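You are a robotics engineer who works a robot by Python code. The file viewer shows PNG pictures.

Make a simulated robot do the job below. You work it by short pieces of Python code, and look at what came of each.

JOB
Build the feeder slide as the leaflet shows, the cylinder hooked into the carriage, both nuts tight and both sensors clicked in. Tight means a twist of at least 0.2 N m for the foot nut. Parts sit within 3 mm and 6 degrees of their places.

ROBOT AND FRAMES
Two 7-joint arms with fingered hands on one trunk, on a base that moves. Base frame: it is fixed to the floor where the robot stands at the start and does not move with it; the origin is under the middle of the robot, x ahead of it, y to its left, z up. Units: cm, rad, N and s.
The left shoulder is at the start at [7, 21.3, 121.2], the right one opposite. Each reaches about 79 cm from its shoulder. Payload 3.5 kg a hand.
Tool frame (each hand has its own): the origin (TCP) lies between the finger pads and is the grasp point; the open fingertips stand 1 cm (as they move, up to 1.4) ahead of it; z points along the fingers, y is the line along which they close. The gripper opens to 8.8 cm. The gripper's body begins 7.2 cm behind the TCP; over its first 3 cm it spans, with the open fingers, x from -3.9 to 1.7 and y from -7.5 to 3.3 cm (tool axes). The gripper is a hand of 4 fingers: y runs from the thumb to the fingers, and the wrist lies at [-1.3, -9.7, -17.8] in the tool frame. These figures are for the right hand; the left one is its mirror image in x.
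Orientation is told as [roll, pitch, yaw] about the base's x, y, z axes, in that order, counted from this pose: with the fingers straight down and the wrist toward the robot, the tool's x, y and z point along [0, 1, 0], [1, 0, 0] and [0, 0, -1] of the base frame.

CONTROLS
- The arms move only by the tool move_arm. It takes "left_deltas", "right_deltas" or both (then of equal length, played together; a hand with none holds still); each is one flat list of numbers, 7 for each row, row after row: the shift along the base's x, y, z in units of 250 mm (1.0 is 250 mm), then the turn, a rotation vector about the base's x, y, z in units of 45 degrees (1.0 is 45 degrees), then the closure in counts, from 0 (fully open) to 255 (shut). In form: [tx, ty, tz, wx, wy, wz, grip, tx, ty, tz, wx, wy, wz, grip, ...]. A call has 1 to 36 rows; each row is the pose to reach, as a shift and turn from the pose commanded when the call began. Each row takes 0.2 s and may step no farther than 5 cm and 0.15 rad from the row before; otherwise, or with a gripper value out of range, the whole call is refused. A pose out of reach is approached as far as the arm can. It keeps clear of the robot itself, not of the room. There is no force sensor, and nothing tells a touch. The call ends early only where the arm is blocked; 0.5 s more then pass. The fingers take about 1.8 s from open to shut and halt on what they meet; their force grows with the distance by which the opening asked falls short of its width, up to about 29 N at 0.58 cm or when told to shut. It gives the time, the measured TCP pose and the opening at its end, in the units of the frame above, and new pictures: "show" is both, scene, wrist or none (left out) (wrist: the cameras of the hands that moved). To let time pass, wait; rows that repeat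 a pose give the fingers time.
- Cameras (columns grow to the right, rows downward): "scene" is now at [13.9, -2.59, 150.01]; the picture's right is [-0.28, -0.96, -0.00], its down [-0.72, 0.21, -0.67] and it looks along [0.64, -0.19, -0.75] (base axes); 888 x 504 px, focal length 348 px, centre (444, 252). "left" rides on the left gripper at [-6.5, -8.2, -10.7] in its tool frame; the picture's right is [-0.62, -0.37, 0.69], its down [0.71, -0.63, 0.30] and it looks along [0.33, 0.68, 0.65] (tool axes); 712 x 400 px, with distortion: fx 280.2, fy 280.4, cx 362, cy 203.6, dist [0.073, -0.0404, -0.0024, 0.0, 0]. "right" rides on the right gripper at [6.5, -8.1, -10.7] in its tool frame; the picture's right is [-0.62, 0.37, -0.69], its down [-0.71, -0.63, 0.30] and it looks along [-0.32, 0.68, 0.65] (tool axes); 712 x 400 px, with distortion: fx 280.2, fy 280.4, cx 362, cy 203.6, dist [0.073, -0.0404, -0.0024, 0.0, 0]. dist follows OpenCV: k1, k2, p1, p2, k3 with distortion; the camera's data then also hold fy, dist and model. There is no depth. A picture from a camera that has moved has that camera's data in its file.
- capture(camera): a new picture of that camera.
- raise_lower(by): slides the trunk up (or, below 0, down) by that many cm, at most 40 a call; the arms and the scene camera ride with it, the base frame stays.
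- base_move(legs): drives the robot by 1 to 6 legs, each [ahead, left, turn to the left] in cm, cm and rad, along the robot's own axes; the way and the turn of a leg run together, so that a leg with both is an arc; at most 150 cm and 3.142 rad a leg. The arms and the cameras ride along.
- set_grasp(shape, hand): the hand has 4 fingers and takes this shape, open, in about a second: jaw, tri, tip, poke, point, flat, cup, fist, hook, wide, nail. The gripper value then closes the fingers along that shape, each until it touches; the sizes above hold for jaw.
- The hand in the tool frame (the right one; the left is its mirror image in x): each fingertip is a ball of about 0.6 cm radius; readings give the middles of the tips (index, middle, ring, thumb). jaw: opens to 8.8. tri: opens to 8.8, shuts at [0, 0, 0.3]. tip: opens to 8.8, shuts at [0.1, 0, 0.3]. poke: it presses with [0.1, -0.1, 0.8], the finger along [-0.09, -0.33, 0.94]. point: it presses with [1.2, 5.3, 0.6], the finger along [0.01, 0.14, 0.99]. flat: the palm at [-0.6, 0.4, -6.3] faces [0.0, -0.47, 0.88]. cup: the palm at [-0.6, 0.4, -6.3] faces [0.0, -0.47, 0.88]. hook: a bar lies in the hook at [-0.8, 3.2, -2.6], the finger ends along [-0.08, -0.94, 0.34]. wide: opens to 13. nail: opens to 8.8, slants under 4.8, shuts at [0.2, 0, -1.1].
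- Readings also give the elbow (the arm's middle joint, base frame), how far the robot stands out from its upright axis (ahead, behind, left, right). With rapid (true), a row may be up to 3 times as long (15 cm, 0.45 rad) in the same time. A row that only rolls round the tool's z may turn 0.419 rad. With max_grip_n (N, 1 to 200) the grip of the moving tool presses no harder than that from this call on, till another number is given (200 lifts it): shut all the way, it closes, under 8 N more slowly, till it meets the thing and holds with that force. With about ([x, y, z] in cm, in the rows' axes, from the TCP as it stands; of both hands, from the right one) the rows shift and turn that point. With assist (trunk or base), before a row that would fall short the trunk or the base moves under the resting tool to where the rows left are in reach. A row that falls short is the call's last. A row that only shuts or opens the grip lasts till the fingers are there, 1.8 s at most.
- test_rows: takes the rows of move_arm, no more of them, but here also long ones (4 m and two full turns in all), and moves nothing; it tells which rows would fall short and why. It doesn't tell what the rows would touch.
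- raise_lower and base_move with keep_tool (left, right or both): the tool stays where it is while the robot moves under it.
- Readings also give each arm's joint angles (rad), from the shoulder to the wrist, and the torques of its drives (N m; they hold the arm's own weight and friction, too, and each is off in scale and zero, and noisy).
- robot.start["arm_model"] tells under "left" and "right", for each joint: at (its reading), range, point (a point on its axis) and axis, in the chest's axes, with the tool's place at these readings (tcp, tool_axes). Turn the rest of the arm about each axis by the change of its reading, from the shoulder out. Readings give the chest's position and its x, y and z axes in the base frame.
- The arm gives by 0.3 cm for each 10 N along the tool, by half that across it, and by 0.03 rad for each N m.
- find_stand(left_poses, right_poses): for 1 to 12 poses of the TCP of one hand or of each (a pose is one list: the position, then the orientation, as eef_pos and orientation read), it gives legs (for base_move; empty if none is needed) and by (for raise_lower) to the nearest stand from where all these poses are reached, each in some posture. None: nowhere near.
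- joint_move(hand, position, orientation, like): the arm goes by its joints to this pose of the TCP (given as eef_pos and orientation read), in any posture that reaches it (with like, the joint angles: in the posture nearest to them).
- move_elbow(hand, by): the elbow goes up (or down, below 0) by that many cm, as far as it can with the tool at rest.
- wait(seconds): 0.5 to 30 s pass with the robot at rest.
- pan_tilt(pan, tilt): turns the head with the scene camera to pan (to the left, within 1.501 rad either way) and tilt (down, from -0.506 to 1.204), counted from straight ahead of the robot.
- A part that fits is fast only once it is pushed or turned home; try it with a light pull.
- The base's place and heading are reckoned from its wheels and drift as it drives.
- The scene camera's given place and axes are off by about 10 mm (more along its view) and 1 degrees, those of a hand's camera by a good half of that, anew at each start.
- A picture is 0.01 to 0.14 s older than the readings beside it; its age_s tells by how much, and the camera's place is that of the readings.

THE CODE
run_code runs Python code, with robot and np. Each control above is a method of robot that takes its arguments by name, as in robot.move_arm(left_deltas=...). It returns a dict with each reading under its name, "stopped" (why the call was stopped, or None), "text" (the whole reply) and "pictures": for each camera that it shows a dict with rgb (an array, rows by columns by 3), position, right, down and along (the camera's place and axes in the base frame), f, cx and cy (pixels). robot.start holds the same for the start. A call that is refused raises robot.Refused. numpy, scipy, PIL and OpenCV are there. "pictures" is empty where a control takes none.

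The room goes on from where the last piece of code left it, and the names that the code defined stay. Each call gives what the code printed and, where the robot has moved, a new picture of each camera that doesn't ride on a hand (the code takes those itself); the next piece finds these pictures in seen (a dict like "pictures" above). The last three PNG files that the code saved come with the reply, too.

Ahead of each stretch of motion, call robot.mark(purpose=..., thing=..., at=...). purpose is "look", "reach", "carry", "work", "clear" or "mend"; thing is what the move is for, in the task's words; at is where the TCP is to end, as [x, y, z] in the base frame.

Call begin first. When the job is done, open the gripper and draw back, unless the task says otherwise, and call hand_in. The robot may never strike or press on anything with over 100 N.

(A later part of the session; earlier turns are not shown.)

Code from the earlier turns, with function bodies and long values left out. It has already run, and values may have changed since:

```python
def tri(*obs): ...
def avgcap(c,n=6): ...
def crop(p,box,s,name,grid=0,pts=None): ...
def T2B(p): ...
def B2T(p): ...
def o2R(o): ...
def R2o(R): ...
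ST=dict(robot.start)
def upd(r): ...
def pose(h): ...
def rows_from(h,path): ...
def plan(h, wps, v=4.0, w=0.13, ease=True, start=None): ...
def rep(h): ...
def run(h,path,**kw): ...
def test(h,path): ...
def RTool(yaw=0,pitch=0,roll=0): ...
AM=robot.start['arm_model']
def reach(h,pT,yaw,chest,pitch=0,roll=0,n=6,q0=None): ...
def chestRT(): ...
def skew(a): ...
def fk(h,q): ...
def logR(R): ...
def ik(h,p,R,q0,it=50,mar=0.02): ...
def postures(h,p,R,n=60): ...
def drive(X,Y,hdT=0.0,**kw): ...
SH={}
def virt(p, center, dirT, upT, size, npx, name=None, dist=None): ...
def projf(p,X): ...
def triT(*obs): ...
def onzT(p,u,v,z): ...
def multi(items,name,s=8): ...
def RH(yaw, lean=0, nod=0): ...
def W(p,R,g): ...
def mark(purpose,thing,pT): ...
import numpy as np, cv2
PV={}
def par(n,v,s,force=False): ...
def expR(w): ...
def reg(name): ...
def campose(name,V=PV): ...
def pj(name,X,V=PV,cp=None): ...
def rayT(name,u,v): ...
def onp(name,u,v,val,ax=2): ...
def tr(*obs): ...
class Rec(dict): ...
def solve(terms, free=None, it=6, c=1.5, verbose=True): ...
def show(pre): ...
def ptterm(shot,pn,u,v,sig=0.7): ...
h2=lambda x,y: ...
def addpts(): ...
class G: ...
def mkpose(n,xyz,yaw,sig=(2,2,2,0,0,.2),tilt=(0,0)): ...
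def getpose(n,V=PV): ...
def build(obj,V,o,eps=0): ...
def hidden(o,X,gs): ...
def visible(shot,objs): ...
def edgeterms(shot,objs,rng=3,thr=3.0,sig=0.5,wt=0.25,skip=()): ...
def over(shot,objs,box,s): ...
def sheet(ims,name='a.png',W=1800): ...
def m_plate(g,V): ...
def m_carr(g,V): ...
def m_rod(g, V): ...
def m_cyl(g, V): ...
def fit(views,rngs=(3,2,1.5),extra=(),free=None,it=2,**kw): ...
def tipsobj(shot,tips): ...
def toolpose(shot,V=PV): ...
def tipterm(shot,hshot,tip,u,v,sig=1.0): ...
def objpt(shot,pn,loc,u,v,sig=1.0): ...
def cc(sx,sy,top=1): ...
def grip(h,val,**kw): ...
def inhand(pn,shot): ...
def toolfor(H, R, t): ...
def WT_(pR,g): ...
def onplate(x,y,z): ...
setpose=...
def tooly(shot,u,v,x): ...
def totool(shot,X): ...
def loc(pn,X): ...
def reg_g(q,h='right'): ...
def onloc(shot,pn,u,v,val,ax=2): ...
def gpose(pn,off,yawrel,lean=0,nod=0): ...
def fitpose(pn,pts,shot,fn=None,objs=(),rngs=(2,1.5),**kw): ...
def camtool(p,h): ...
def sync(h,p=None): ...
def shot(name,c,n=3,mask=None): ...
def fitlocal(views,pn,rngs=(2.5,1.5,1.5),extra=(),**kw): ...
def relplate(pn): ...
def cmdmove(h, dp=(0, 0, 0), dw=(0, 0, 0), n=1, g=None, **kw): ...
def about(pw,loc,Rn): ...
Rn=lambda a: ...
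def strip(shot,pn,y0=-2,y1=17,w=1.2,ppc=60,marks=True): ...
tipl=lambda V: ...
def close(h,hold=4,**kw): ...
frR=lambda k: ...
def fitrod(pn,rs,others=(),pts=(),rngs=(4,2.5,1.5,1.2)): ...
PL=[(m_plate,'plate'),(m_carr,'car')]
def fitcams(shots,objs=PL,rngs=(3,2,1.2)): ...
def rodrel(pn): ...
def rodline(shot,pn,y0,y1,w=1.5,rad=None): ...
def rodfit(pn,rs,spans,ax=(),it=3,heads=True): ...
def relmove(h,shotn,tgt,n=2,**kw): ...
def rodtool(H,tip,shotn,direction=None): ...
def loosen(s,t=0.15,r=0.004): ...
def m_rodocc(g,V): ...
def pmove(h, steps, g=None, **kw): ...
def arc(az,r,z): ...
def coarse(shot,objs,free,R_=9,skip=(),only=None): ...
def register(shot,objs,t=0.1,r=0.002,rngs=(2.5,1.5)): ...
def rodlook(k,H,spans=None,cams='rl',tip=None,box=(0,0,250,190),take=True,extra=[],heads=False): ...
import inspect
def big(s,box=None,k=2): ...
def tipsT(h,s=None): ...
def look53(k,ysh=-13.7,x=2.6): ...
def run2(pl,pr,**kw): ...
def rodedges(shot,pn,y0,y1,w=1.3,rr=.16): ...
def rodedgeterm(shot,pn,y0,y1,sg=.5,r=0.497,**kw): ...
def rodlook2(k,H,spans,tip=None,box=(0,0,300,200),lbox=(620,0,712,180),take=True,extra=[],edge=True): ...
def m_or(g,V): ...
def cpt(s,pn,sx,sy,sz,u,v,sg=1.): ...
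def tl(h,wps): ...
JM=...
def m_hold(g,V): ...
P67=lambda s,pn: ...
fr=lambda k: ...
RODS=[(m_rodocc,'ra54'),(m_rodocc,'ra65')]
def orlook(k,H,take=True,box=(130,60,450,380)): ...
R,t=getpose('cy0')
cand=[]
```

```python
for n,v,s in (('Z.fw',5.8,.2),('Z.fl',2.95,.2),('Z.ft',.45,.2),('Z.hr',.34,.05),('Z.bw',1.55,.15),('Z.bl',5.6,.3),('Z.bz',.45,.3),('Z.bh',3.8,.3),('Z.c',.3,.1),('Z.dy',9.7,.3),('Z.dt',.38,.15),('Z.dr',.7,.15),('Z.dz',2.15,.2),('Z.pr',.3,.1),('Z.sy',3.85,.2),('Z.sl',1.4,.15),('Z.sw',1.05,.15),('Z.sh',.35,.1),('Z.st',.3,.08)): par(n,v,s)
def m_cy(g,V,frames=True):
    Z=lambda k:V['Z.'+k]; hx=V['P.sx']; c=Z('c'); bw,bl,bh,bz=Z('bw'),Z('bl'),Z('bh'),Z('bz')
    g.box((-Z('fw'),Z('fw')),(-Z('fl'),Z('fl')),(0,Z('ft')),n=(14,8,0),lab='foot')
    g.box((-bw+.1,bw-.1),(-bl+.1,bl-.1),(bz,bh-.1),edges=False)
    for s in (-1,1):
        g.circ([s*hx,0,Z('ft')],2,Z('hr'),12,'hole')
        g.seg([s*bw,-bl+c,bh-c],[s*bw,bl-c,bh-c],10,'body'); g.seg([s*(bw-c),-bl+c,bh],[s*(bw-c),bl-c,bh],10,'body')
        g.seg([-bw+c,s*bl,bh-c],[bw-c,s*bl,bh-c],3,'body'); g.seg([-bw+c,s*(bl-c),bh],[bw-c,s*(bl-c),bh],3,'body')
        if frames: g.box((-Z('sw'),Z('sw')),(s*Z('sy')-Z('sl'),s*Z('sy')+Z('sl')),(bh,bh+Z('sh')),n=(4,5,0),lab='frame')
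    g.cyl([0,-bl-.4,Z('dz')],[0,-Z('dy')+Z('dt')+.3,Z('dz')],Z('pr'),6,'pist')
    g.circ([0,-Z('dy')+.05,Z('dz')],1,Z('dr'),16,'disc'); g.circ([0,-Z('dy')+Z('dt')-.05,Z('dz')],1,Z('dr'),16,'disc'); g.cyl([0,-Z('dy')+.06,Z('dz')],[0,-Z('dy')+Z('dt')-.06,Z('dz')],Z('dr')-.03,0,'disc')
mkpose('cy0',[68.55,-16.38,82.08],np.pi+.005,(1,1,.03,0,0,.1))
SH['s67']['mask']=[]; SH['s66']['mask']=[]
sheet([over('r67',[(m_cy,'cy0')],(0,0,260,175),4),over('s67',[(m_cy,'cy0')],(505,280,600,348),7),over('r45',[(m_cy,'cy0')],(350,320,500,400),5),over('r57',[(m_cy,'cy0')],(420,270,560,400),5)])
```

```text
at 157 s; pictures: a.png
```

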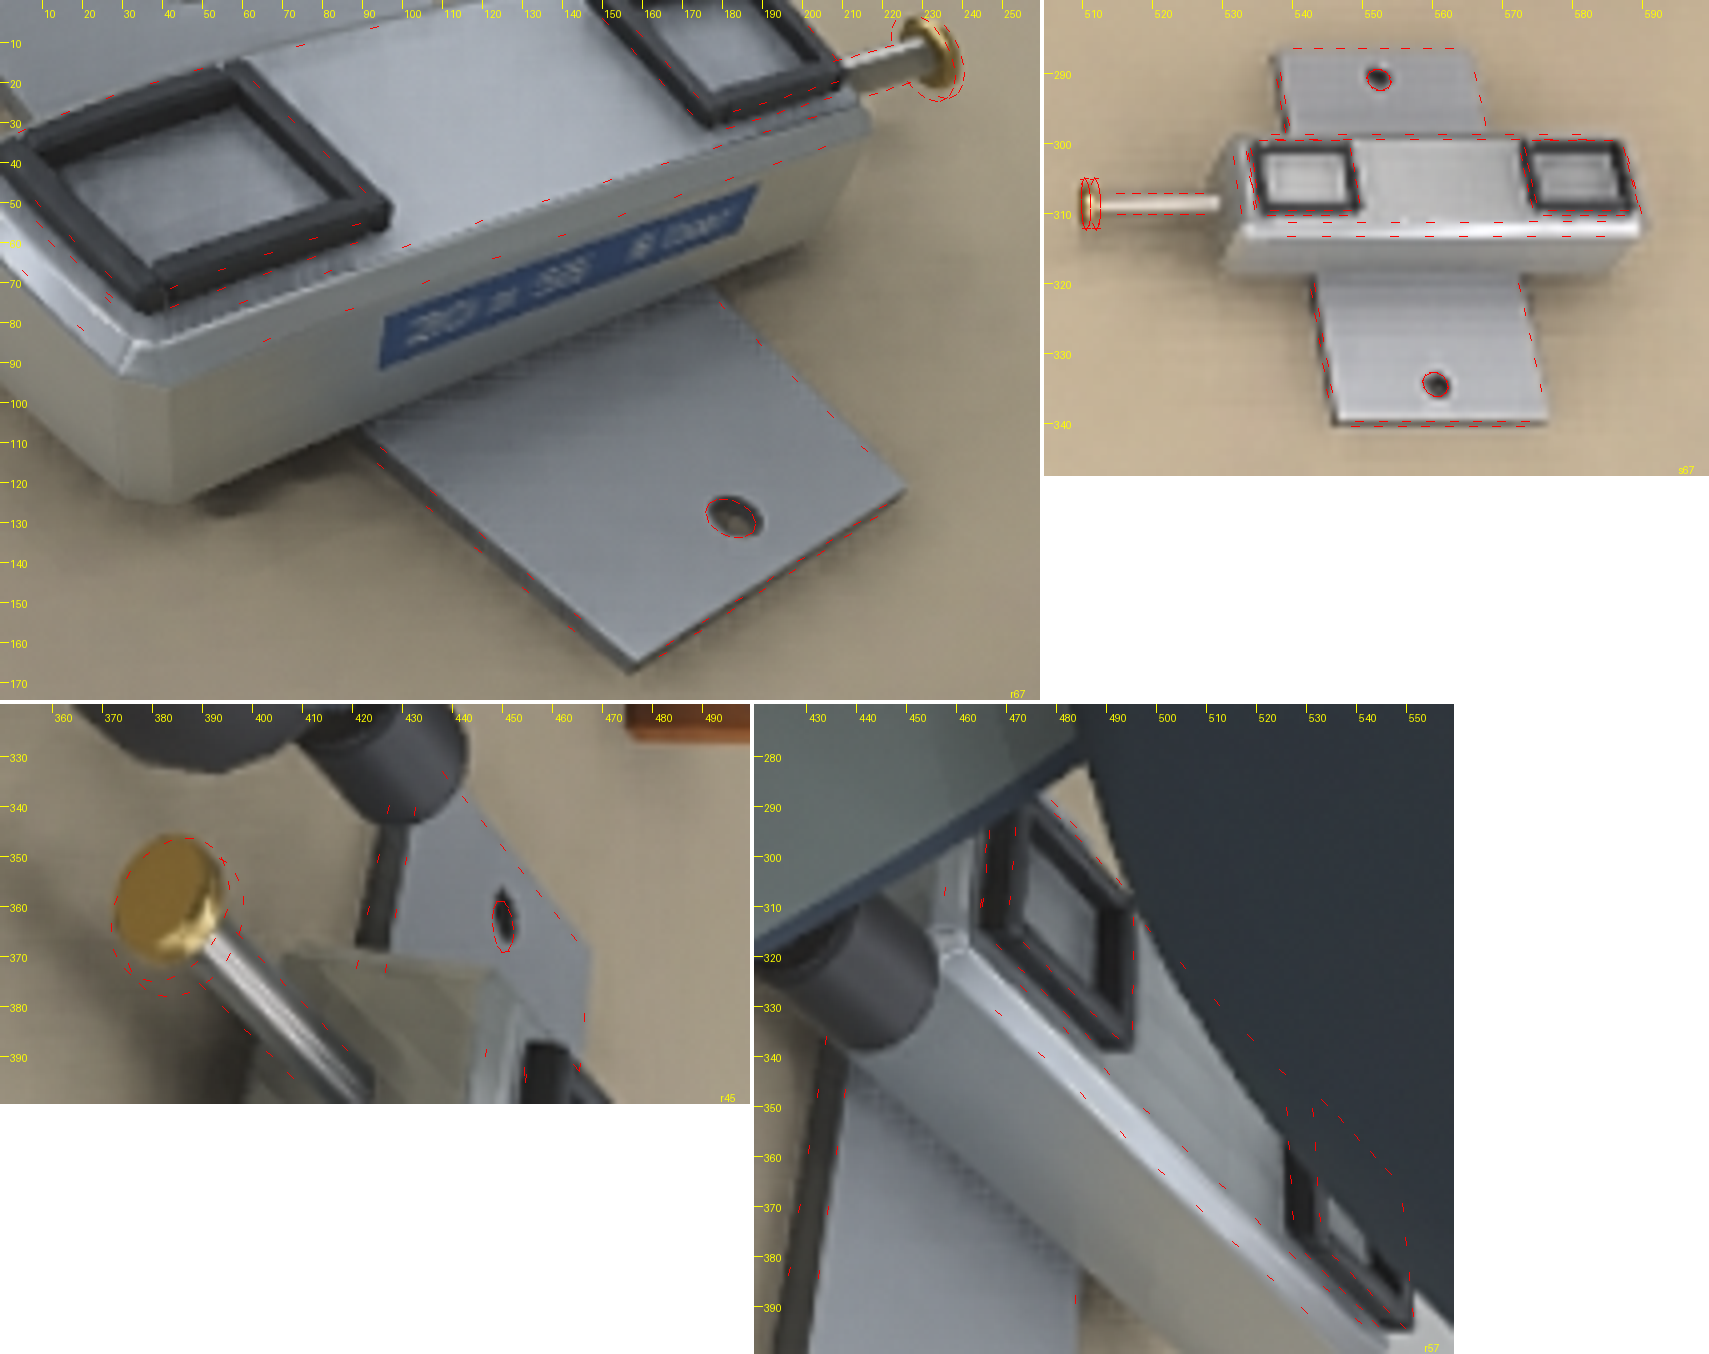

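```python
PV['Z.dr']=.62; PV['Z.dt']=.33; PV['Z.pr']=.26
big_hand=[[(308,280),(325,235),(345,205),(385,165),(445,122),(712,185),(712,400),(553,395),(490,295),(484,284),(455,303),(457,335),(440,348),(415,340),(390,338),(355,320),(310,298)]]
keep={s:SH[s].get('mask') for s in ('r45','r48','r57','r63')}
for s in keep: SH[s]['mask']=big_hand
V_=['r66','r67','r45','r48','r57','r63','s67']
fr=lambda k:k.startswith(('cy0.','Z.','r66.','r67.','r45.'))
for rg in (3,2,1.5,1.5):
    T=[]
    for s in V_: T+=edgeterms(s,[(m_cy,'cy0')],rg if s[0]=='r' else min(rg,1.2))
    solve(T,free=fr,it=2,verbose=rg==1.5,c=3)
show('cy0.'); show('Z.')
def m_fork(g,V):
    for s in (-1,1): g.box(tuple(sorted((s*V['F.x0'],s*V['F.x1']))),(V['F.y2'],V['F.y3']),(V['C.h'],V['F.z']),n=(3,2,3),lab='fork',bottom=False)
    g.box((-V['F.x1'],V['F.x1']),(V['F.y0'],V['F.y1']),(V['C.h'],V['F.z']),n=(6,2,3),lab='fork',bottom=False)
for n,v,s in (('F.x0',.5,.1),('F.x1',1.42,.1),('F.y0',1.7,.15),('F.y1',2.03,.15),('F.y2',2.9,.15),('F.y3',3.28,.1),('F.z',4.7,.15)): par(n,v,s)
FK=[(m_fork,'car')]
sheet([over('r67',[(m_cy,'cy0')],(0,0,260,175),3),over('r45',[(m_cy,'cy0')],(350,320,500,400),5),over('r71',FK,(380,100,445,170),8),over('l50',FK,(595,200,675,255),8),over('l62',FK,(545,190,605,235),9),over('r68',FK,(375,130,425,175),10)])
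```

```text
n 670 median|r| 0.54 rms 0.99
n 669 median|r| 0.46 rms 0.86
cy0.x=68.55(0.01) cy0.y=-16.38(0.02) cy0.z=82.05(0.02) cy0.rx=0.0000(0.0000) cy0.ry=0.0000(0.0000) cy0.a=3.1511(0.0012)
Z.fw=5.75(0.01) Z.fl=2.99(0.01) Z.ft=0.52(0.02) Z.hr=0.35(0.01) Z.bw=1.58(0.01) Z.bl=5.52(0.02) Z.bz=0.45(0.30) Z.bh=3.77(0.02) Z.c=0.30(0.01) Z.dy=9.78(0.03) Z.dt=0.28(0.03) Z.dr=0.60(0.01) Z.dz=2.14(0.03) Z.pr=0.12(0.01) Z.sy=3.79(0.01) Z.sl=1.43(0.01) Z.sw=1.03(0.01) Z.sh=0.40(0.02) Z.st=0.30(0.00)
at 157 s; pictures: a.png
```

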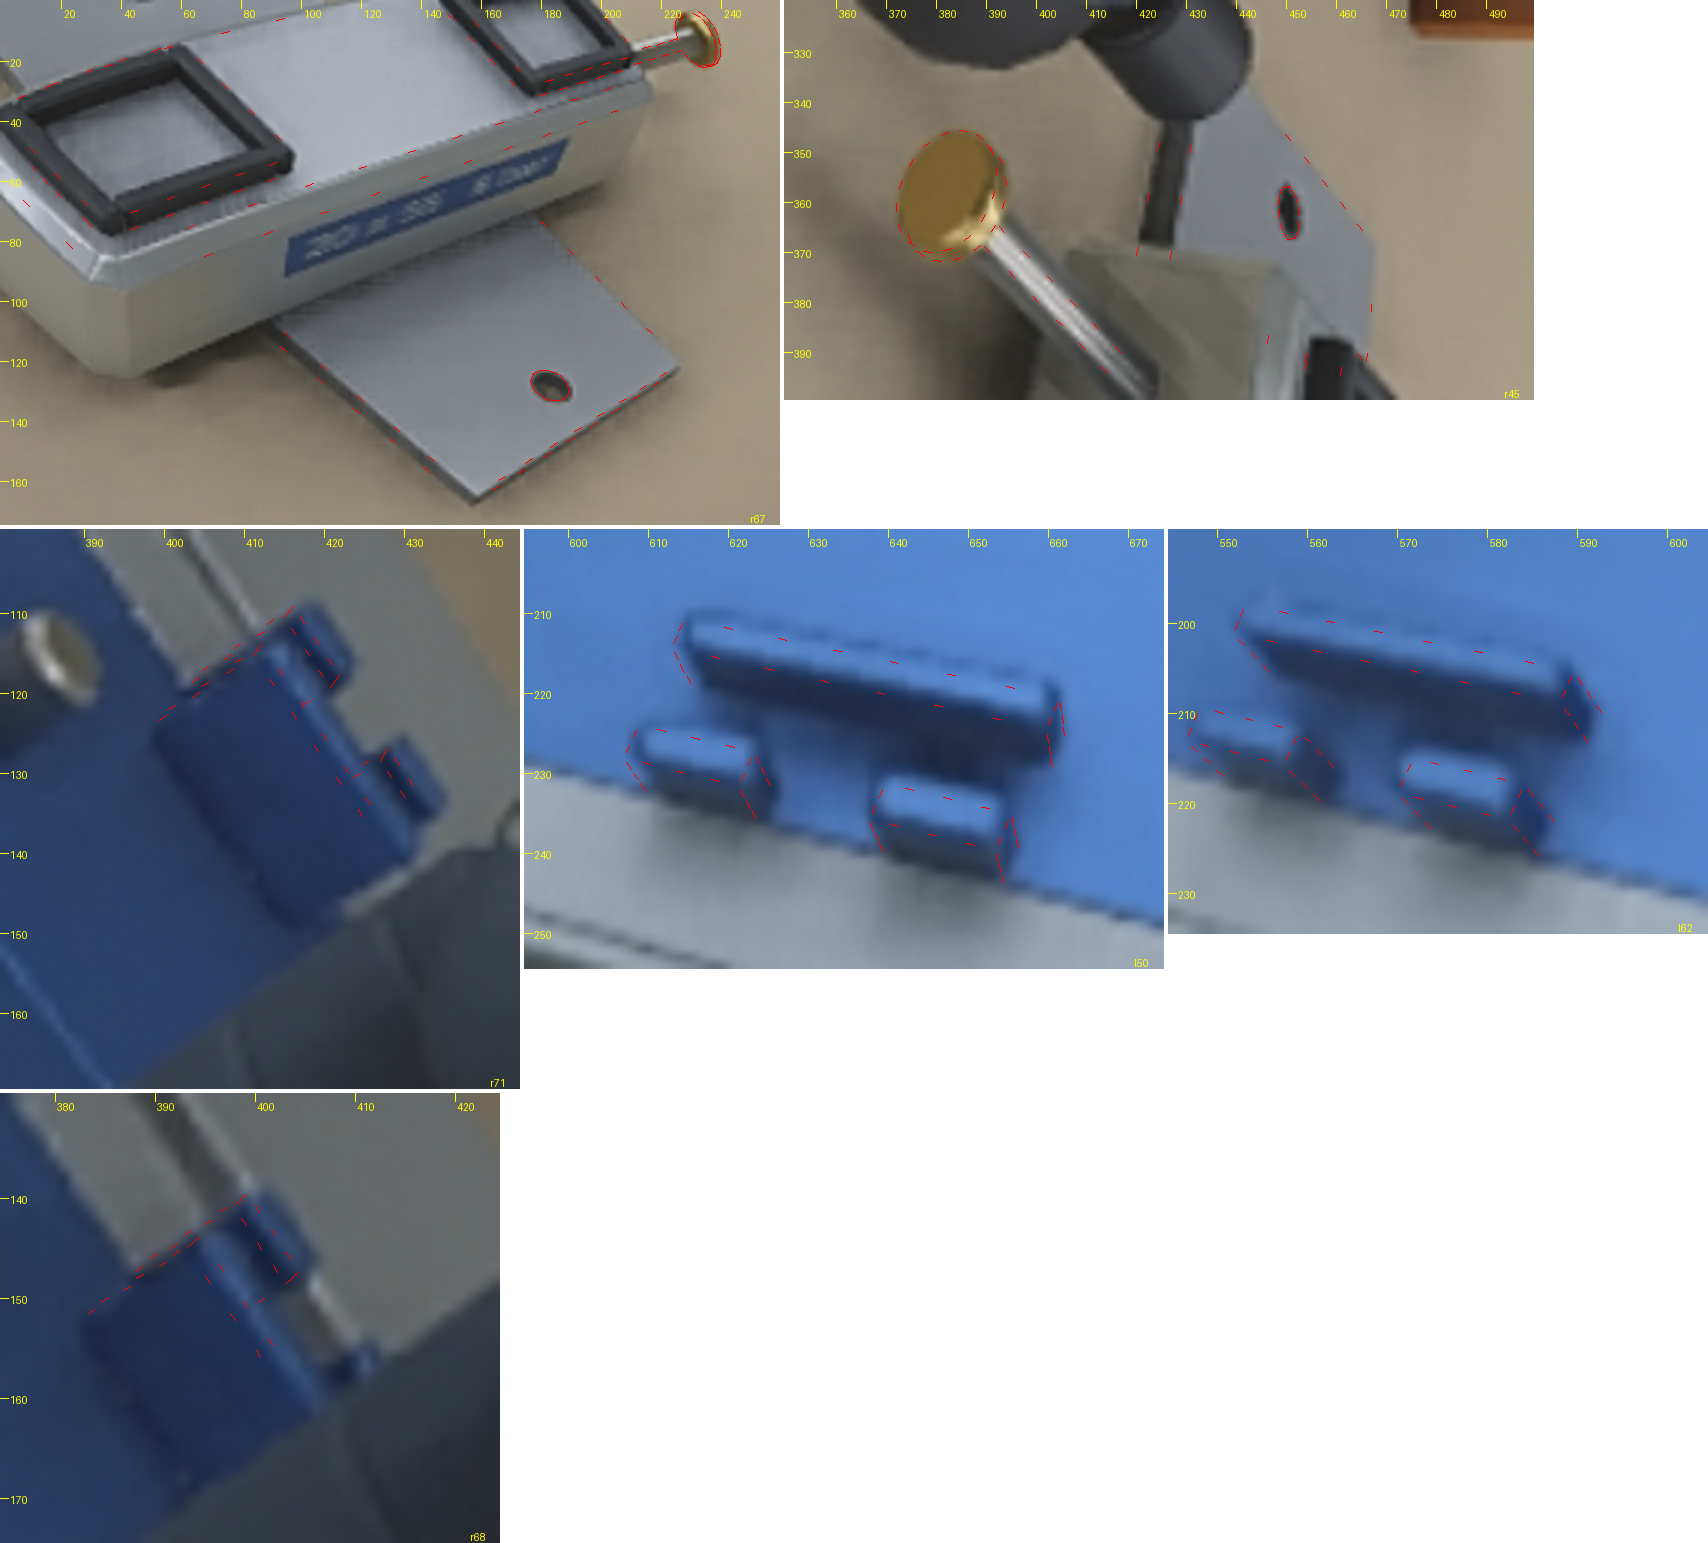

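```python
for s in keep: SH[s]['mask']=keep[s]
PV['Z.pr']=.27; PV['F.z']=4.88
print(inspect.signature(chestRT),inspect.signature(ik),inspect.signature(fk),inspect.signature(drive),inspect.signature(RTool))
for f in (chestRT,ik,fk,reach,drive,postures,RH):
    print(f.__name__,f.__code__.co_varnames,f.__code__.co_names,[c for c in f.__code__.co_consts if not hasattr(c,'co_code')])
```

```text
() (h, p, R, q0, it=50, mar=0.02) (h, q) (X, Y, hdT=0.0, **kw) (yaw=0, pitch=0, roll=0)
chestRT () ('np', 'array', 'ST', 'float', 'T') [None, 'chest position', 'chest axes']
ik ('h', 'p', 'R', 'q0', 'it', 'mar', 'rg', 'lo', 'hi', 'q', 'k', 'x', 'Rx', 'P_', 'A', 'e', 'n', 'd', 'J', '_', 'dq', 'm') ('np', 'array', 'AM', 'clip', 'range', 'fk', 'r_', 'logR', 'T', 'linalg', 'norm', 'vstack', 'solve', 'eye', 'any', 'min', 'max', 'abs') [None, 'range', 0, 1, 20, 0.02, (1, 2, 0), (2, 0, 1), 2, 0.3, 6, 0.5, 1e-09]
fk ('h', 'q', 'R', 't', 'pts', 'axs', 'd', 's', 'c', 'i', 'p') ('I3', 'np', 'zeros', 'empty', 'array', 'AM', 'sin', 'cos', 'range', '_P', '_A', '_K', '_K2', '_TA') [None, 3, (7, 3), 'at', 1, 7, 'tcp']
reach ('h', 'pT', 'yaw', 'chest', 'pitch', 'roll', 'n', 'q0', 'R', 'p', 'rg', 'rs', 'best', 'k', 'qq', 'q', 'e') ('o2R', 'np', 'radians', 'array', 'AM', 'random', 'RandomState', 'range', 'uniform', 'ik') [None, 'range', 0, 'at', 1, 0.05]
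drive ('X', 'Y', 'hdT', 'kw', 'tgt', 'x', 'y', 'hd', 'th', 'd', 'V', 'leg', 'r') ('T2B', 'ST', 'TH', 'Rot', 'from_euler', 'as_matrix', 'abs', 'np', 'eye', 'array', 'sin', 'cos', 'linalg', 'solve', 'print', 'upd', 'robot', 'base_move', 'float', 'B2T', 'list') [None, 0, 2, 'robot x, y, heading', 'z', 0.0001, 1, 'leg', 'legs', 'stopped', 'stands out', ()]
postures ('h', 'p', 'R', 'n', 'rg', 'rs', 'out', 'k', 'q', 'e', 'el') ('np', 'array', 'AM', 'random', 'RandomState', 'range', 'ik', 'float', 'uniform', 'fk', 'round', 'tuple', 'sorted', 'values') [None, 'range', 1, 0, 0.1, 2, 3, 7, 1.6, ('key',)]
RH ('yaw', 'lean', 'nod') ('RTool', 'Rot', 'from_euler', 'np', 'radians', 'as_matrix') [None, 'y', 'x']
at 157 s; pictures: none, as the robot has not moved
```

```python
MT=np.array([B2T(e) for e in np.eye(3)]).T
def RHT(yaw,lean=0,nod=0): return MT@RH(yaw,lean,nod)
def Rz(a): return expR([0,0,a])
def toch(pT,R,base):
    X,Y,hd,dz=base; c=np.array([X+.3,Y-.3,120.86+dz]); M=Rz(hd); return M.T@(np.array(pT,float)-c),M.T@R
def track(h,poses,base,q0,mar=.03):
    q=np.array(q0,float); out=[]
    for pT,R in poses:
        p,Rc=toch(pT,R,base); q,e=ik(h,p,Rc,q,it=40,mar=mar); out.append((q.copy(),e))
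    return out
q0=ST['right_joint angles']; p,R=pose('right'); print(track('right',[(B2T(p),MT@R)],(28.4,7.4,0,0),q0),q0)
print(fk('right',np.array(q0))[2].round(1))
def yawrange(h,pT,base,q0,y0=90,lean=0,nod=0,step=10,mar=.05):
    best=None
    for qq in q0:
        q,e=track(h,[(pT,RHT(y0,lean,nod))]*2,base,qq,mar)[-1]
        if e<.1: best=q; break
    if best is None: return None
    res=[]
    for sg in (-1,1):
        q=best; y=y0
        while abs(y-y0)<300:
            q2,e=track(h,[(pT,RHT(y+sg*step,lean,nod))],base,q,mar)[0]
            if e>.1 or np.abs(q2-q).max()>.8: break
            q=q2; y+=sg*step
        res.append(y)
    return res
import time; t0=time.time()
for X in (28.4,34,39):
    for Y in (7.4,14,20,26):
        print(X,Y,[yawrange('right',p_,(X,Y,0,0),[q0]) for p_ in ([68.55,-16.4,84.5],[67.9,31.3,88],[63.2,31.3,88.8],[72.7,31.4,88.8])])
print(time.time()-t0)
```

```text
[(array([ 1.83317046,  0.34443058,  0.73069953,  1.8375239 ,  0.12898842,
       -0.2358649 , -1.71337162]), np.float64(0.0024826808955081283))] [1.838, 0.342, 0.733, 1.847, 0.131, -0.23, -1.712]
[[  6.7 -14.4   0. ]
 [  6.7 -21.2   0. ]
 [ 14.7 -24.2   2.3]
 [ 34.7 -29.3   5.6]
 [ 40.9 -14.2  -9.8]
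 [ 41.9  -9.9 -15.5]
 [ 41.4  -6.5 -19.8]]
28.4 7.4 [[-210, 190], [20, 100], [20, 110], [40, 90]]
28.4 14 [[-210, 190], [20, 130], [30, 140], [10, 120]]
28.4 20 [[-210, 200], [10, 150], [20, 160], [0, 150]]
28.4 26 [[-30, 200], [-10, 170], [10, 180], [-20, 170]]
34 7.4 [[0, 180], [20, 110], [20, 120], [20, 100]]
34 14 [[-10, 180], [30, 140], [40, 150], [20, 140]]
34 20 [[-30, 190], [20, 170], [30, 170], [10, 160]]
34 26 [[-40, 180], [10, 180], [30, 190], [-10, 180]]
39 7.4 [[30, 180], [20, 120], [60, 130], [20, 120]]
39 14 [[10, 170], [40, 150], [50, 160], [30, 140]]
39 20 [[-30, 170], [30, 170], [50, 180], [20, 170]]
39 26 [[-50, 170], [30, 190], [50, 190], [10, 180]]
4.383387327194214
at 157 s; pictures: none, as the robot has not moved
```

```python
RG=np.array(AM['right']['range'])
def bestq(h,pT,R,base,n=12,seed=0,q0=None):
    p,Rc=toch(pT,R,base); rg=np.array(AM[h]['range']); rs=np.random.RandomState(seed)
    for mar in (.3,.2,.12,.05,.0):
        for k in range(n):
            qq=np.array(q0) if (k==0 and q0 is not None) else (np.array(q0)+rs.randn(7)*.5 if q0 is not None else rs.uniform(rg[:,0],rg[:,1]))
            q,e=ik(h,p,Rc,qq,it=40,mar=mar)
            if e<.05: return mar,q
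    return None,None
qn=[1.8,-.2,.75,2.,1.1,.5,.3]
for base in [(28.4,16,0,0),(28.4,20,0,0),(24,20,0,0),(28.4,16,.25,0),(28.4,20,.25,0),(32,18,.25,0),(32,18,-.25,0),(34,20,0,0),(28.4,20,0,6)]:
    o=[]
    for R_ in (RHT(0.6),RHT(0.6)@expR([0,np.radians(-15),0]),RHT(0.6)@expR([0,np.radians(15),0]),RHT(180.6),RHT(180.6)@expR([0,np.radians(-15),0]),RHT(180.6)@expR([0,np.radians(15),0])):
        m,q=bestq('right',[67.9,31.3,88],R_,base,n=4,q0=qn if R_[1,0]>0 else [1.8,.5,.5,1.2,.1,-1.2,-2.6]); o.append(m)
    print(base,o)
print((RHT(0.6)@expR([0,np.radians(15),0]))@[-1.3,-9.7,-17.8])
```

```text
(28.4, 16, 0, 0) [None, None, 0.12, None, None, None]
(28.4, 20, 0, 0) [0.0, None, 0.2, None, 0.05, None]
(24, 20, 0, 0) [0.05, None, 0.3, None, 0.0, None]
(28.4, 16, 0.25, 0) [0.05, None, 0.2, 0.12, 0.3, None]
(28.4, 20, 0.25, 0) [0.12, None, 0.2, 0.2, 0.3, 0.0]
(32, 18, 0.25, 0) [0.0, None, 0.12, 0.2, 0.3, None]
(32, 18, -0.25, 0) [0.12, None, 0.2, None, None, None]
(34, 20, 0, 0) [None, None, 0.12, None, 0.12, None]
(28.4, 20, 0, 6) [0.05, 0.12, 0.3, None, 0.0, None]
[-9.6380754  -5.96393743 16.85701495]
at 157 s; pictures: none, as the robot has not moved
```

```python
def PT(x,y,z):
    Rp,tp=getpose('plate'); return tp+Rp@np.array([x,y,z],float)
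mark('clear','orange end plate',PT(0,-14.6,7))
pmove('right',[[0,0,0.3,222],[0,0,0.35,205]],max_grip_n=200)
mark('reach','carriage fork',PT(-0.3,0.3,4.45))
Rg=RH(90.6)
path=plan('right',[W(PT(0,-14.4,6.3),pose('right')[1],195),W(PT(-0.1,-10,7.8),Rg,165),W(PT(-0.3,-1.0,7.5),Rg,140),W(PT(-0.3,0.3,5.9),Rg,140),W(PT(-0.3,0.3,4.5),Rg,140)],v=2.8)
print(len(path)); test('right',path); run('right',path); print(ST['right_fingertips'])
shot('r73','right',mask=JM); shot('l73','left',mask=SH['l25']['mask'])
OR=[(m_or,'or72')]
sheet([over('r73',PL+FK,(100,0,500,400),2.6),over('l73',PL+FK,(480,60,712,330),3.2)])
```

```text
right T [68.08  6.85 87.64] rpy(deg) [ 2.1 -1.5 95.4] w 1.73 q [1.838, 0.342, 0.731, 1.848, 0.134, -0.229, -1.712] elbowT [ 63. -22. 126.] tau [13.5, -0.38, 3.75, -0.86, -0.68, -0.06, 0.06] t 158.3
9
every row is in reach
right fingertips at the last pose, as now bent (base frame): [[71.0, -0.7, 87.7], [72.4, -1.3, 87.7], [73.7, -1.6, 88.0], [70.5, -3.7, 87.8]]
right T [67.63 21.72 87.99] rpy(deg) [ 0.3  0.1 90.8] w 3.86 q [1.759, -0.07, 0.906, 1.597, 0.243, -0.093, -1.405] elbowT [ 65. -10. 125.] tau [14.0, 0.99, 4.26, -1.25, -0.74, 0.21, 0.04] t 161.0
[[0.46, 2.53, 0.29], [-1.04, 2.5, 0.28], [-2.34, 2.61, -0.02], [-0.04, -2.61, 0.2]]
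at 161 s; pictures: scene, a.png
```

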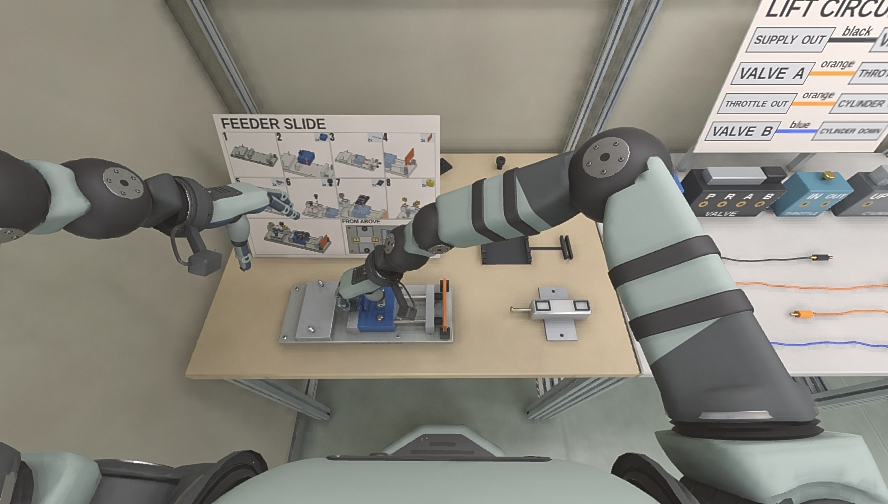

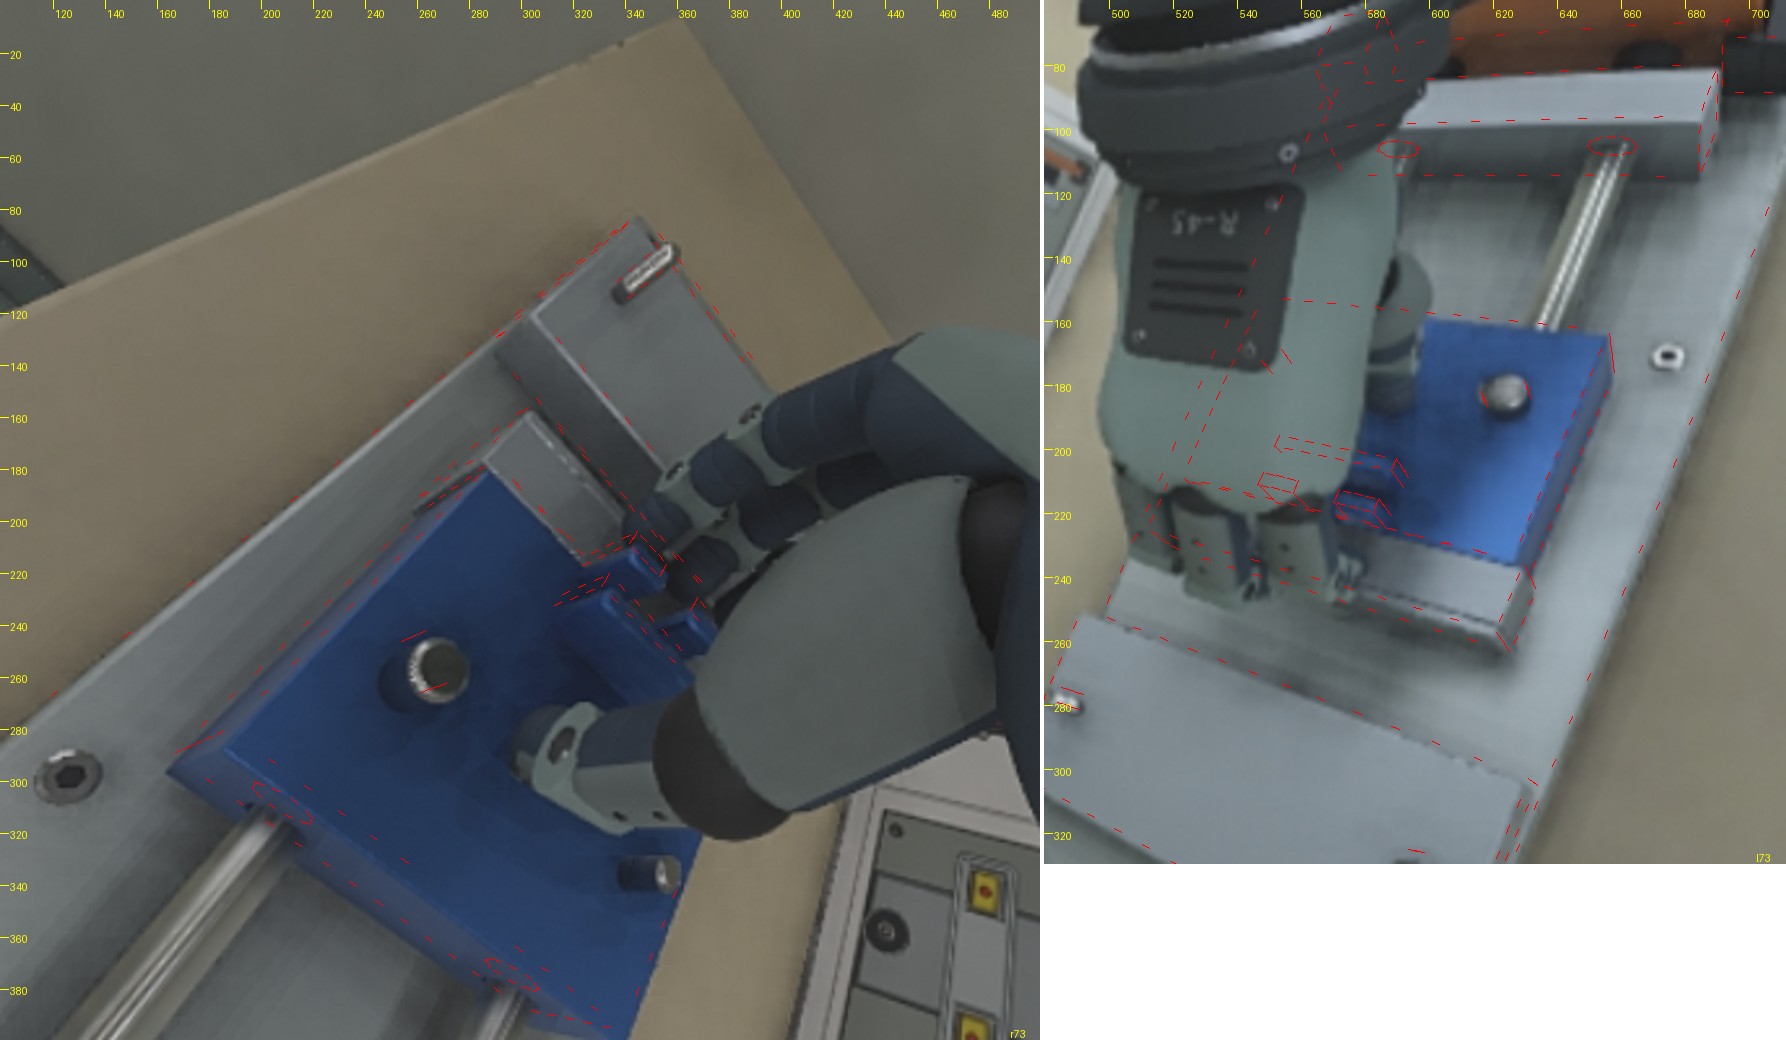

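```python
JM4=[[(336,205),(345,185),(385,150),(445,122),(712,185),(712,400),(590,400),(485,285),(400,315),(380,325),(335,322),(300,305),(294,285),(305,268),(345,270),(362,255),(372,240),(352,222)]]
SH['r73']['mask']=JM4
register('r73',PL+RODS,t=.15)
R,t=getpose('car'); setpose('car73',R,t,(.1,.1,.1,.005,.005,.01))
for rg in (2.5,1.5,1.5):
    solve(edgeterms('r73',[(m_plate,'plate'),(m_carr,'car73'),(m_fork,'car73')]+RODS,rg),free=lambda k:k.startswith(('r73.','car73.')),it=2,verbose=False)
relplate('car73'); print([loc('plate',t) for t in tipsT('right','r73')])
sheet([over('r73',[(m_plate,'plate'),(m_carr,'car73'),(m_fork,'car73')],(140,70,420,400),4.5)])
```

```text
r73 shift [-2.  4.] [-0.08  0.24 -0.01] [ 0.0006 -0.0007  0.0006]
car73 in plate [-0.077 -1.745  0.149] deg [-0.03  0.22 -0.22]
[array([-0.92,  2.84,  4.1 ]), array([0.58, 2.81, 4.1 ]), array([1.88, 2.92, 4.39]), array([-0.42, -2.3 ,  4.2 ])]
at 161 s; pictures: a.png
```

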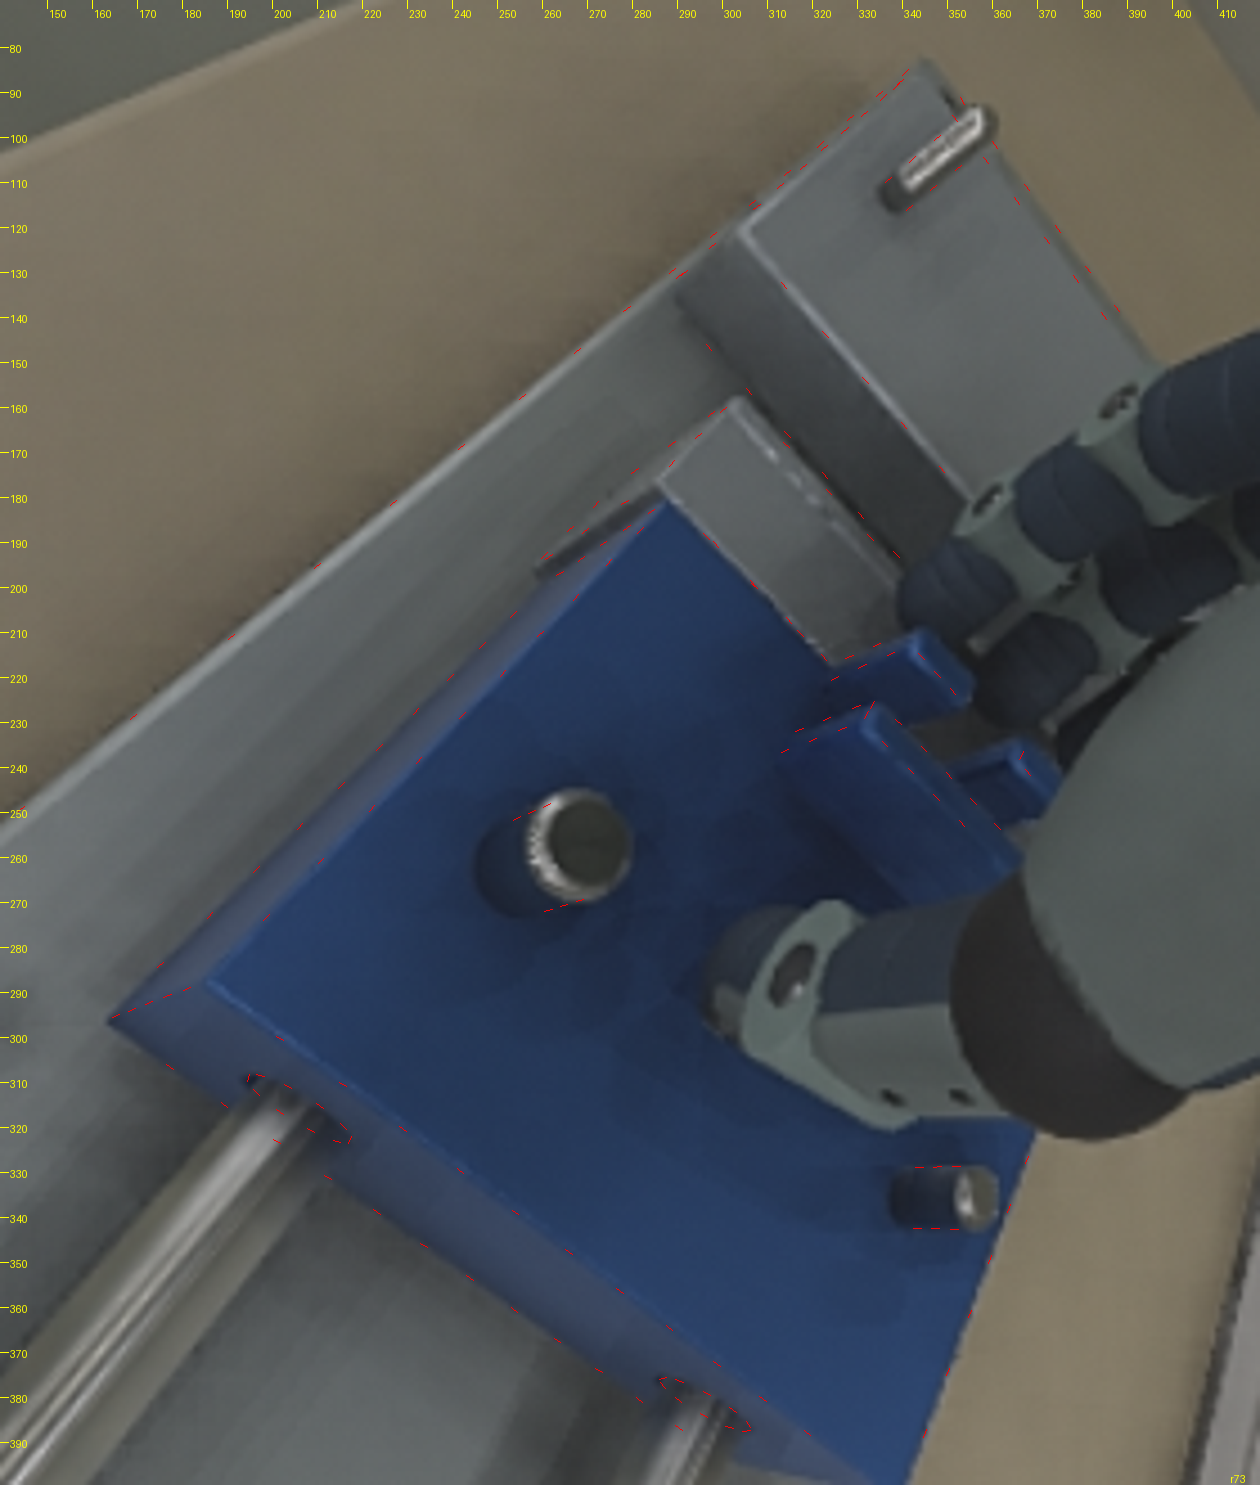

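```python
mark('work','carriage under the place of the disc',PT(-0.3,-0.9,4.45))
pmove('right',[[0,-0.45,0],[0,-0.8,0],[0,-1.05,0],[0,-1.2,0]])
def carlook(k,dy,mask=JM4):
    shot(f'r{k}','right',mask=mask); R,t=getpose('car73'); pn=f'car{k}'; setpose(pn,R,t+R@[0,dy,0],(.05,.3,.05,.003,.003,.005))
    O=[(m_plate,'plate'),(m_carr,pn),(m_fork,pn)]+RODS; s=f'r{k}'
    loosen(s,.15,.002); fr=lambda k:k.startswith(s+'.'); print(coarse(s,O,fr,only=(0,)))
    for rg in (2.5,1.5): solve(edgeterms(s,O,rg,skip=('fork','car','pin','carr')),free=fr,it=2,verbose=False)
    print(coarse(s,O,lambda k:k.startswith(pn+'.y'),only=(1,2)))
    for rg in (2.5,1.5,1.5): solve(edgeterms(s,O,rg),free=lambda k:k.startswith((s+'.',pn+'.')),it=2,verbose=False)
    relplate(pn); print([loc('plate',t) for t in tipsT('right',s)])
    sheet([over(s,O,(140,50,420,400),4.)])
carlook(74,-0.5)
```

```text
right T [67.64 20.48 87.97] rpy(deg) [ 0.3  0.  90.6] w 4.06 q [1.77, -0.037, 0.892, 1.634, 0.23, -0.087, -1.419] elbowT [ 65. -11. 125.] tau [13.2, 0.57, 3.97, -1.88, -0.25, 0.03, 0.04] t 162.3
[0.  0.5]
[ 1.5 -2. ]
car74 in plate [-0.083 -2.08   0.13 ] deg [-0.04  0.29 -0.08]
[array([-0.93,  1.82,  4.12]), array([0.49, 1.65, 4.02]), array([1.92, 1.66, 4.42]), array([-0.38, -3.56,  4.22])]
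at 162 s; pictures: scene, a.png
```

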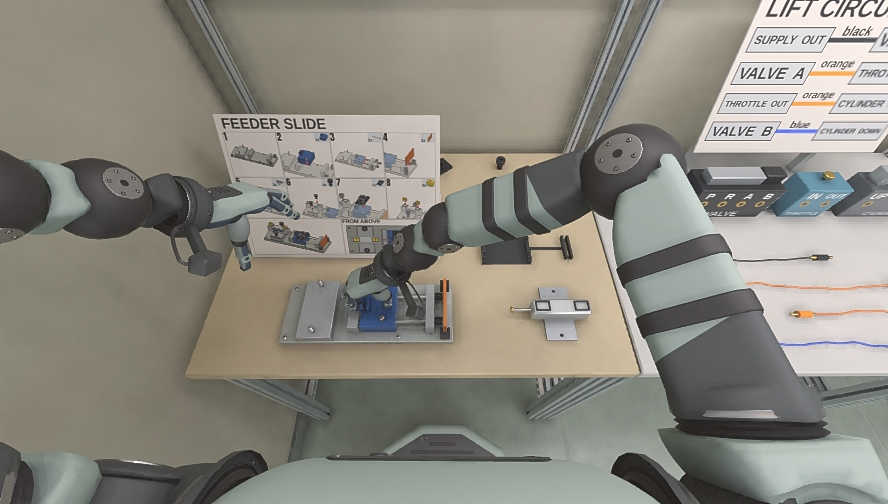

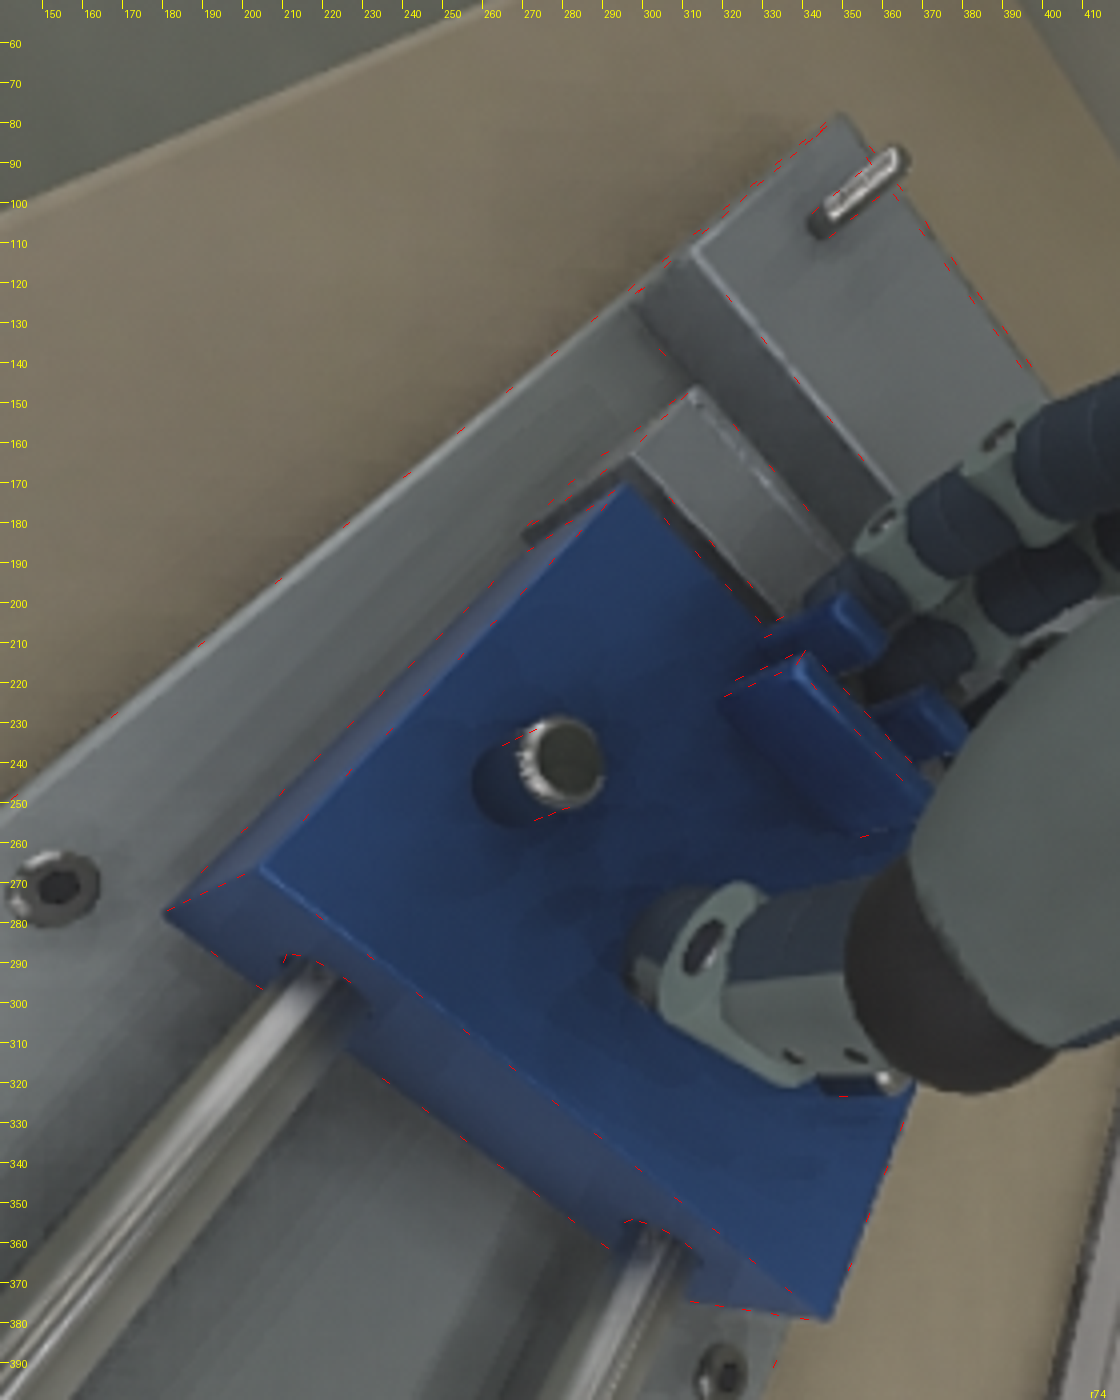

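```python
pmove('right',[[0,-0.17,0]])
carlook(75,-0.5)
```

```text
right T [67.76 20.37 87.93] rpy(deg) [ 0.2  0.  90.6] w 4.0 q [1.772, -0.031, 0.89, 1.641, 0.229, -0.086, -1.421] elbowT [ 65. -11. 125.] tau [13.96, 0.64, 3.85, -1.56, -0.42, 0.1, 0.03] t 163.0
[1.5 2. ]
[-0.5  0. ]
car75 in plate [-0.071 -2.359  0.122] deg [-0.04  0.28  0.01]
[array([-0.94,  1.44,  4.11]), array([0.49, 1.65, 4.16]), array([1.9 , 1.47, 4.41]), array([-0.4 , -3.75,  4.21])]
at 163 s; pictures: scene, a.png
```

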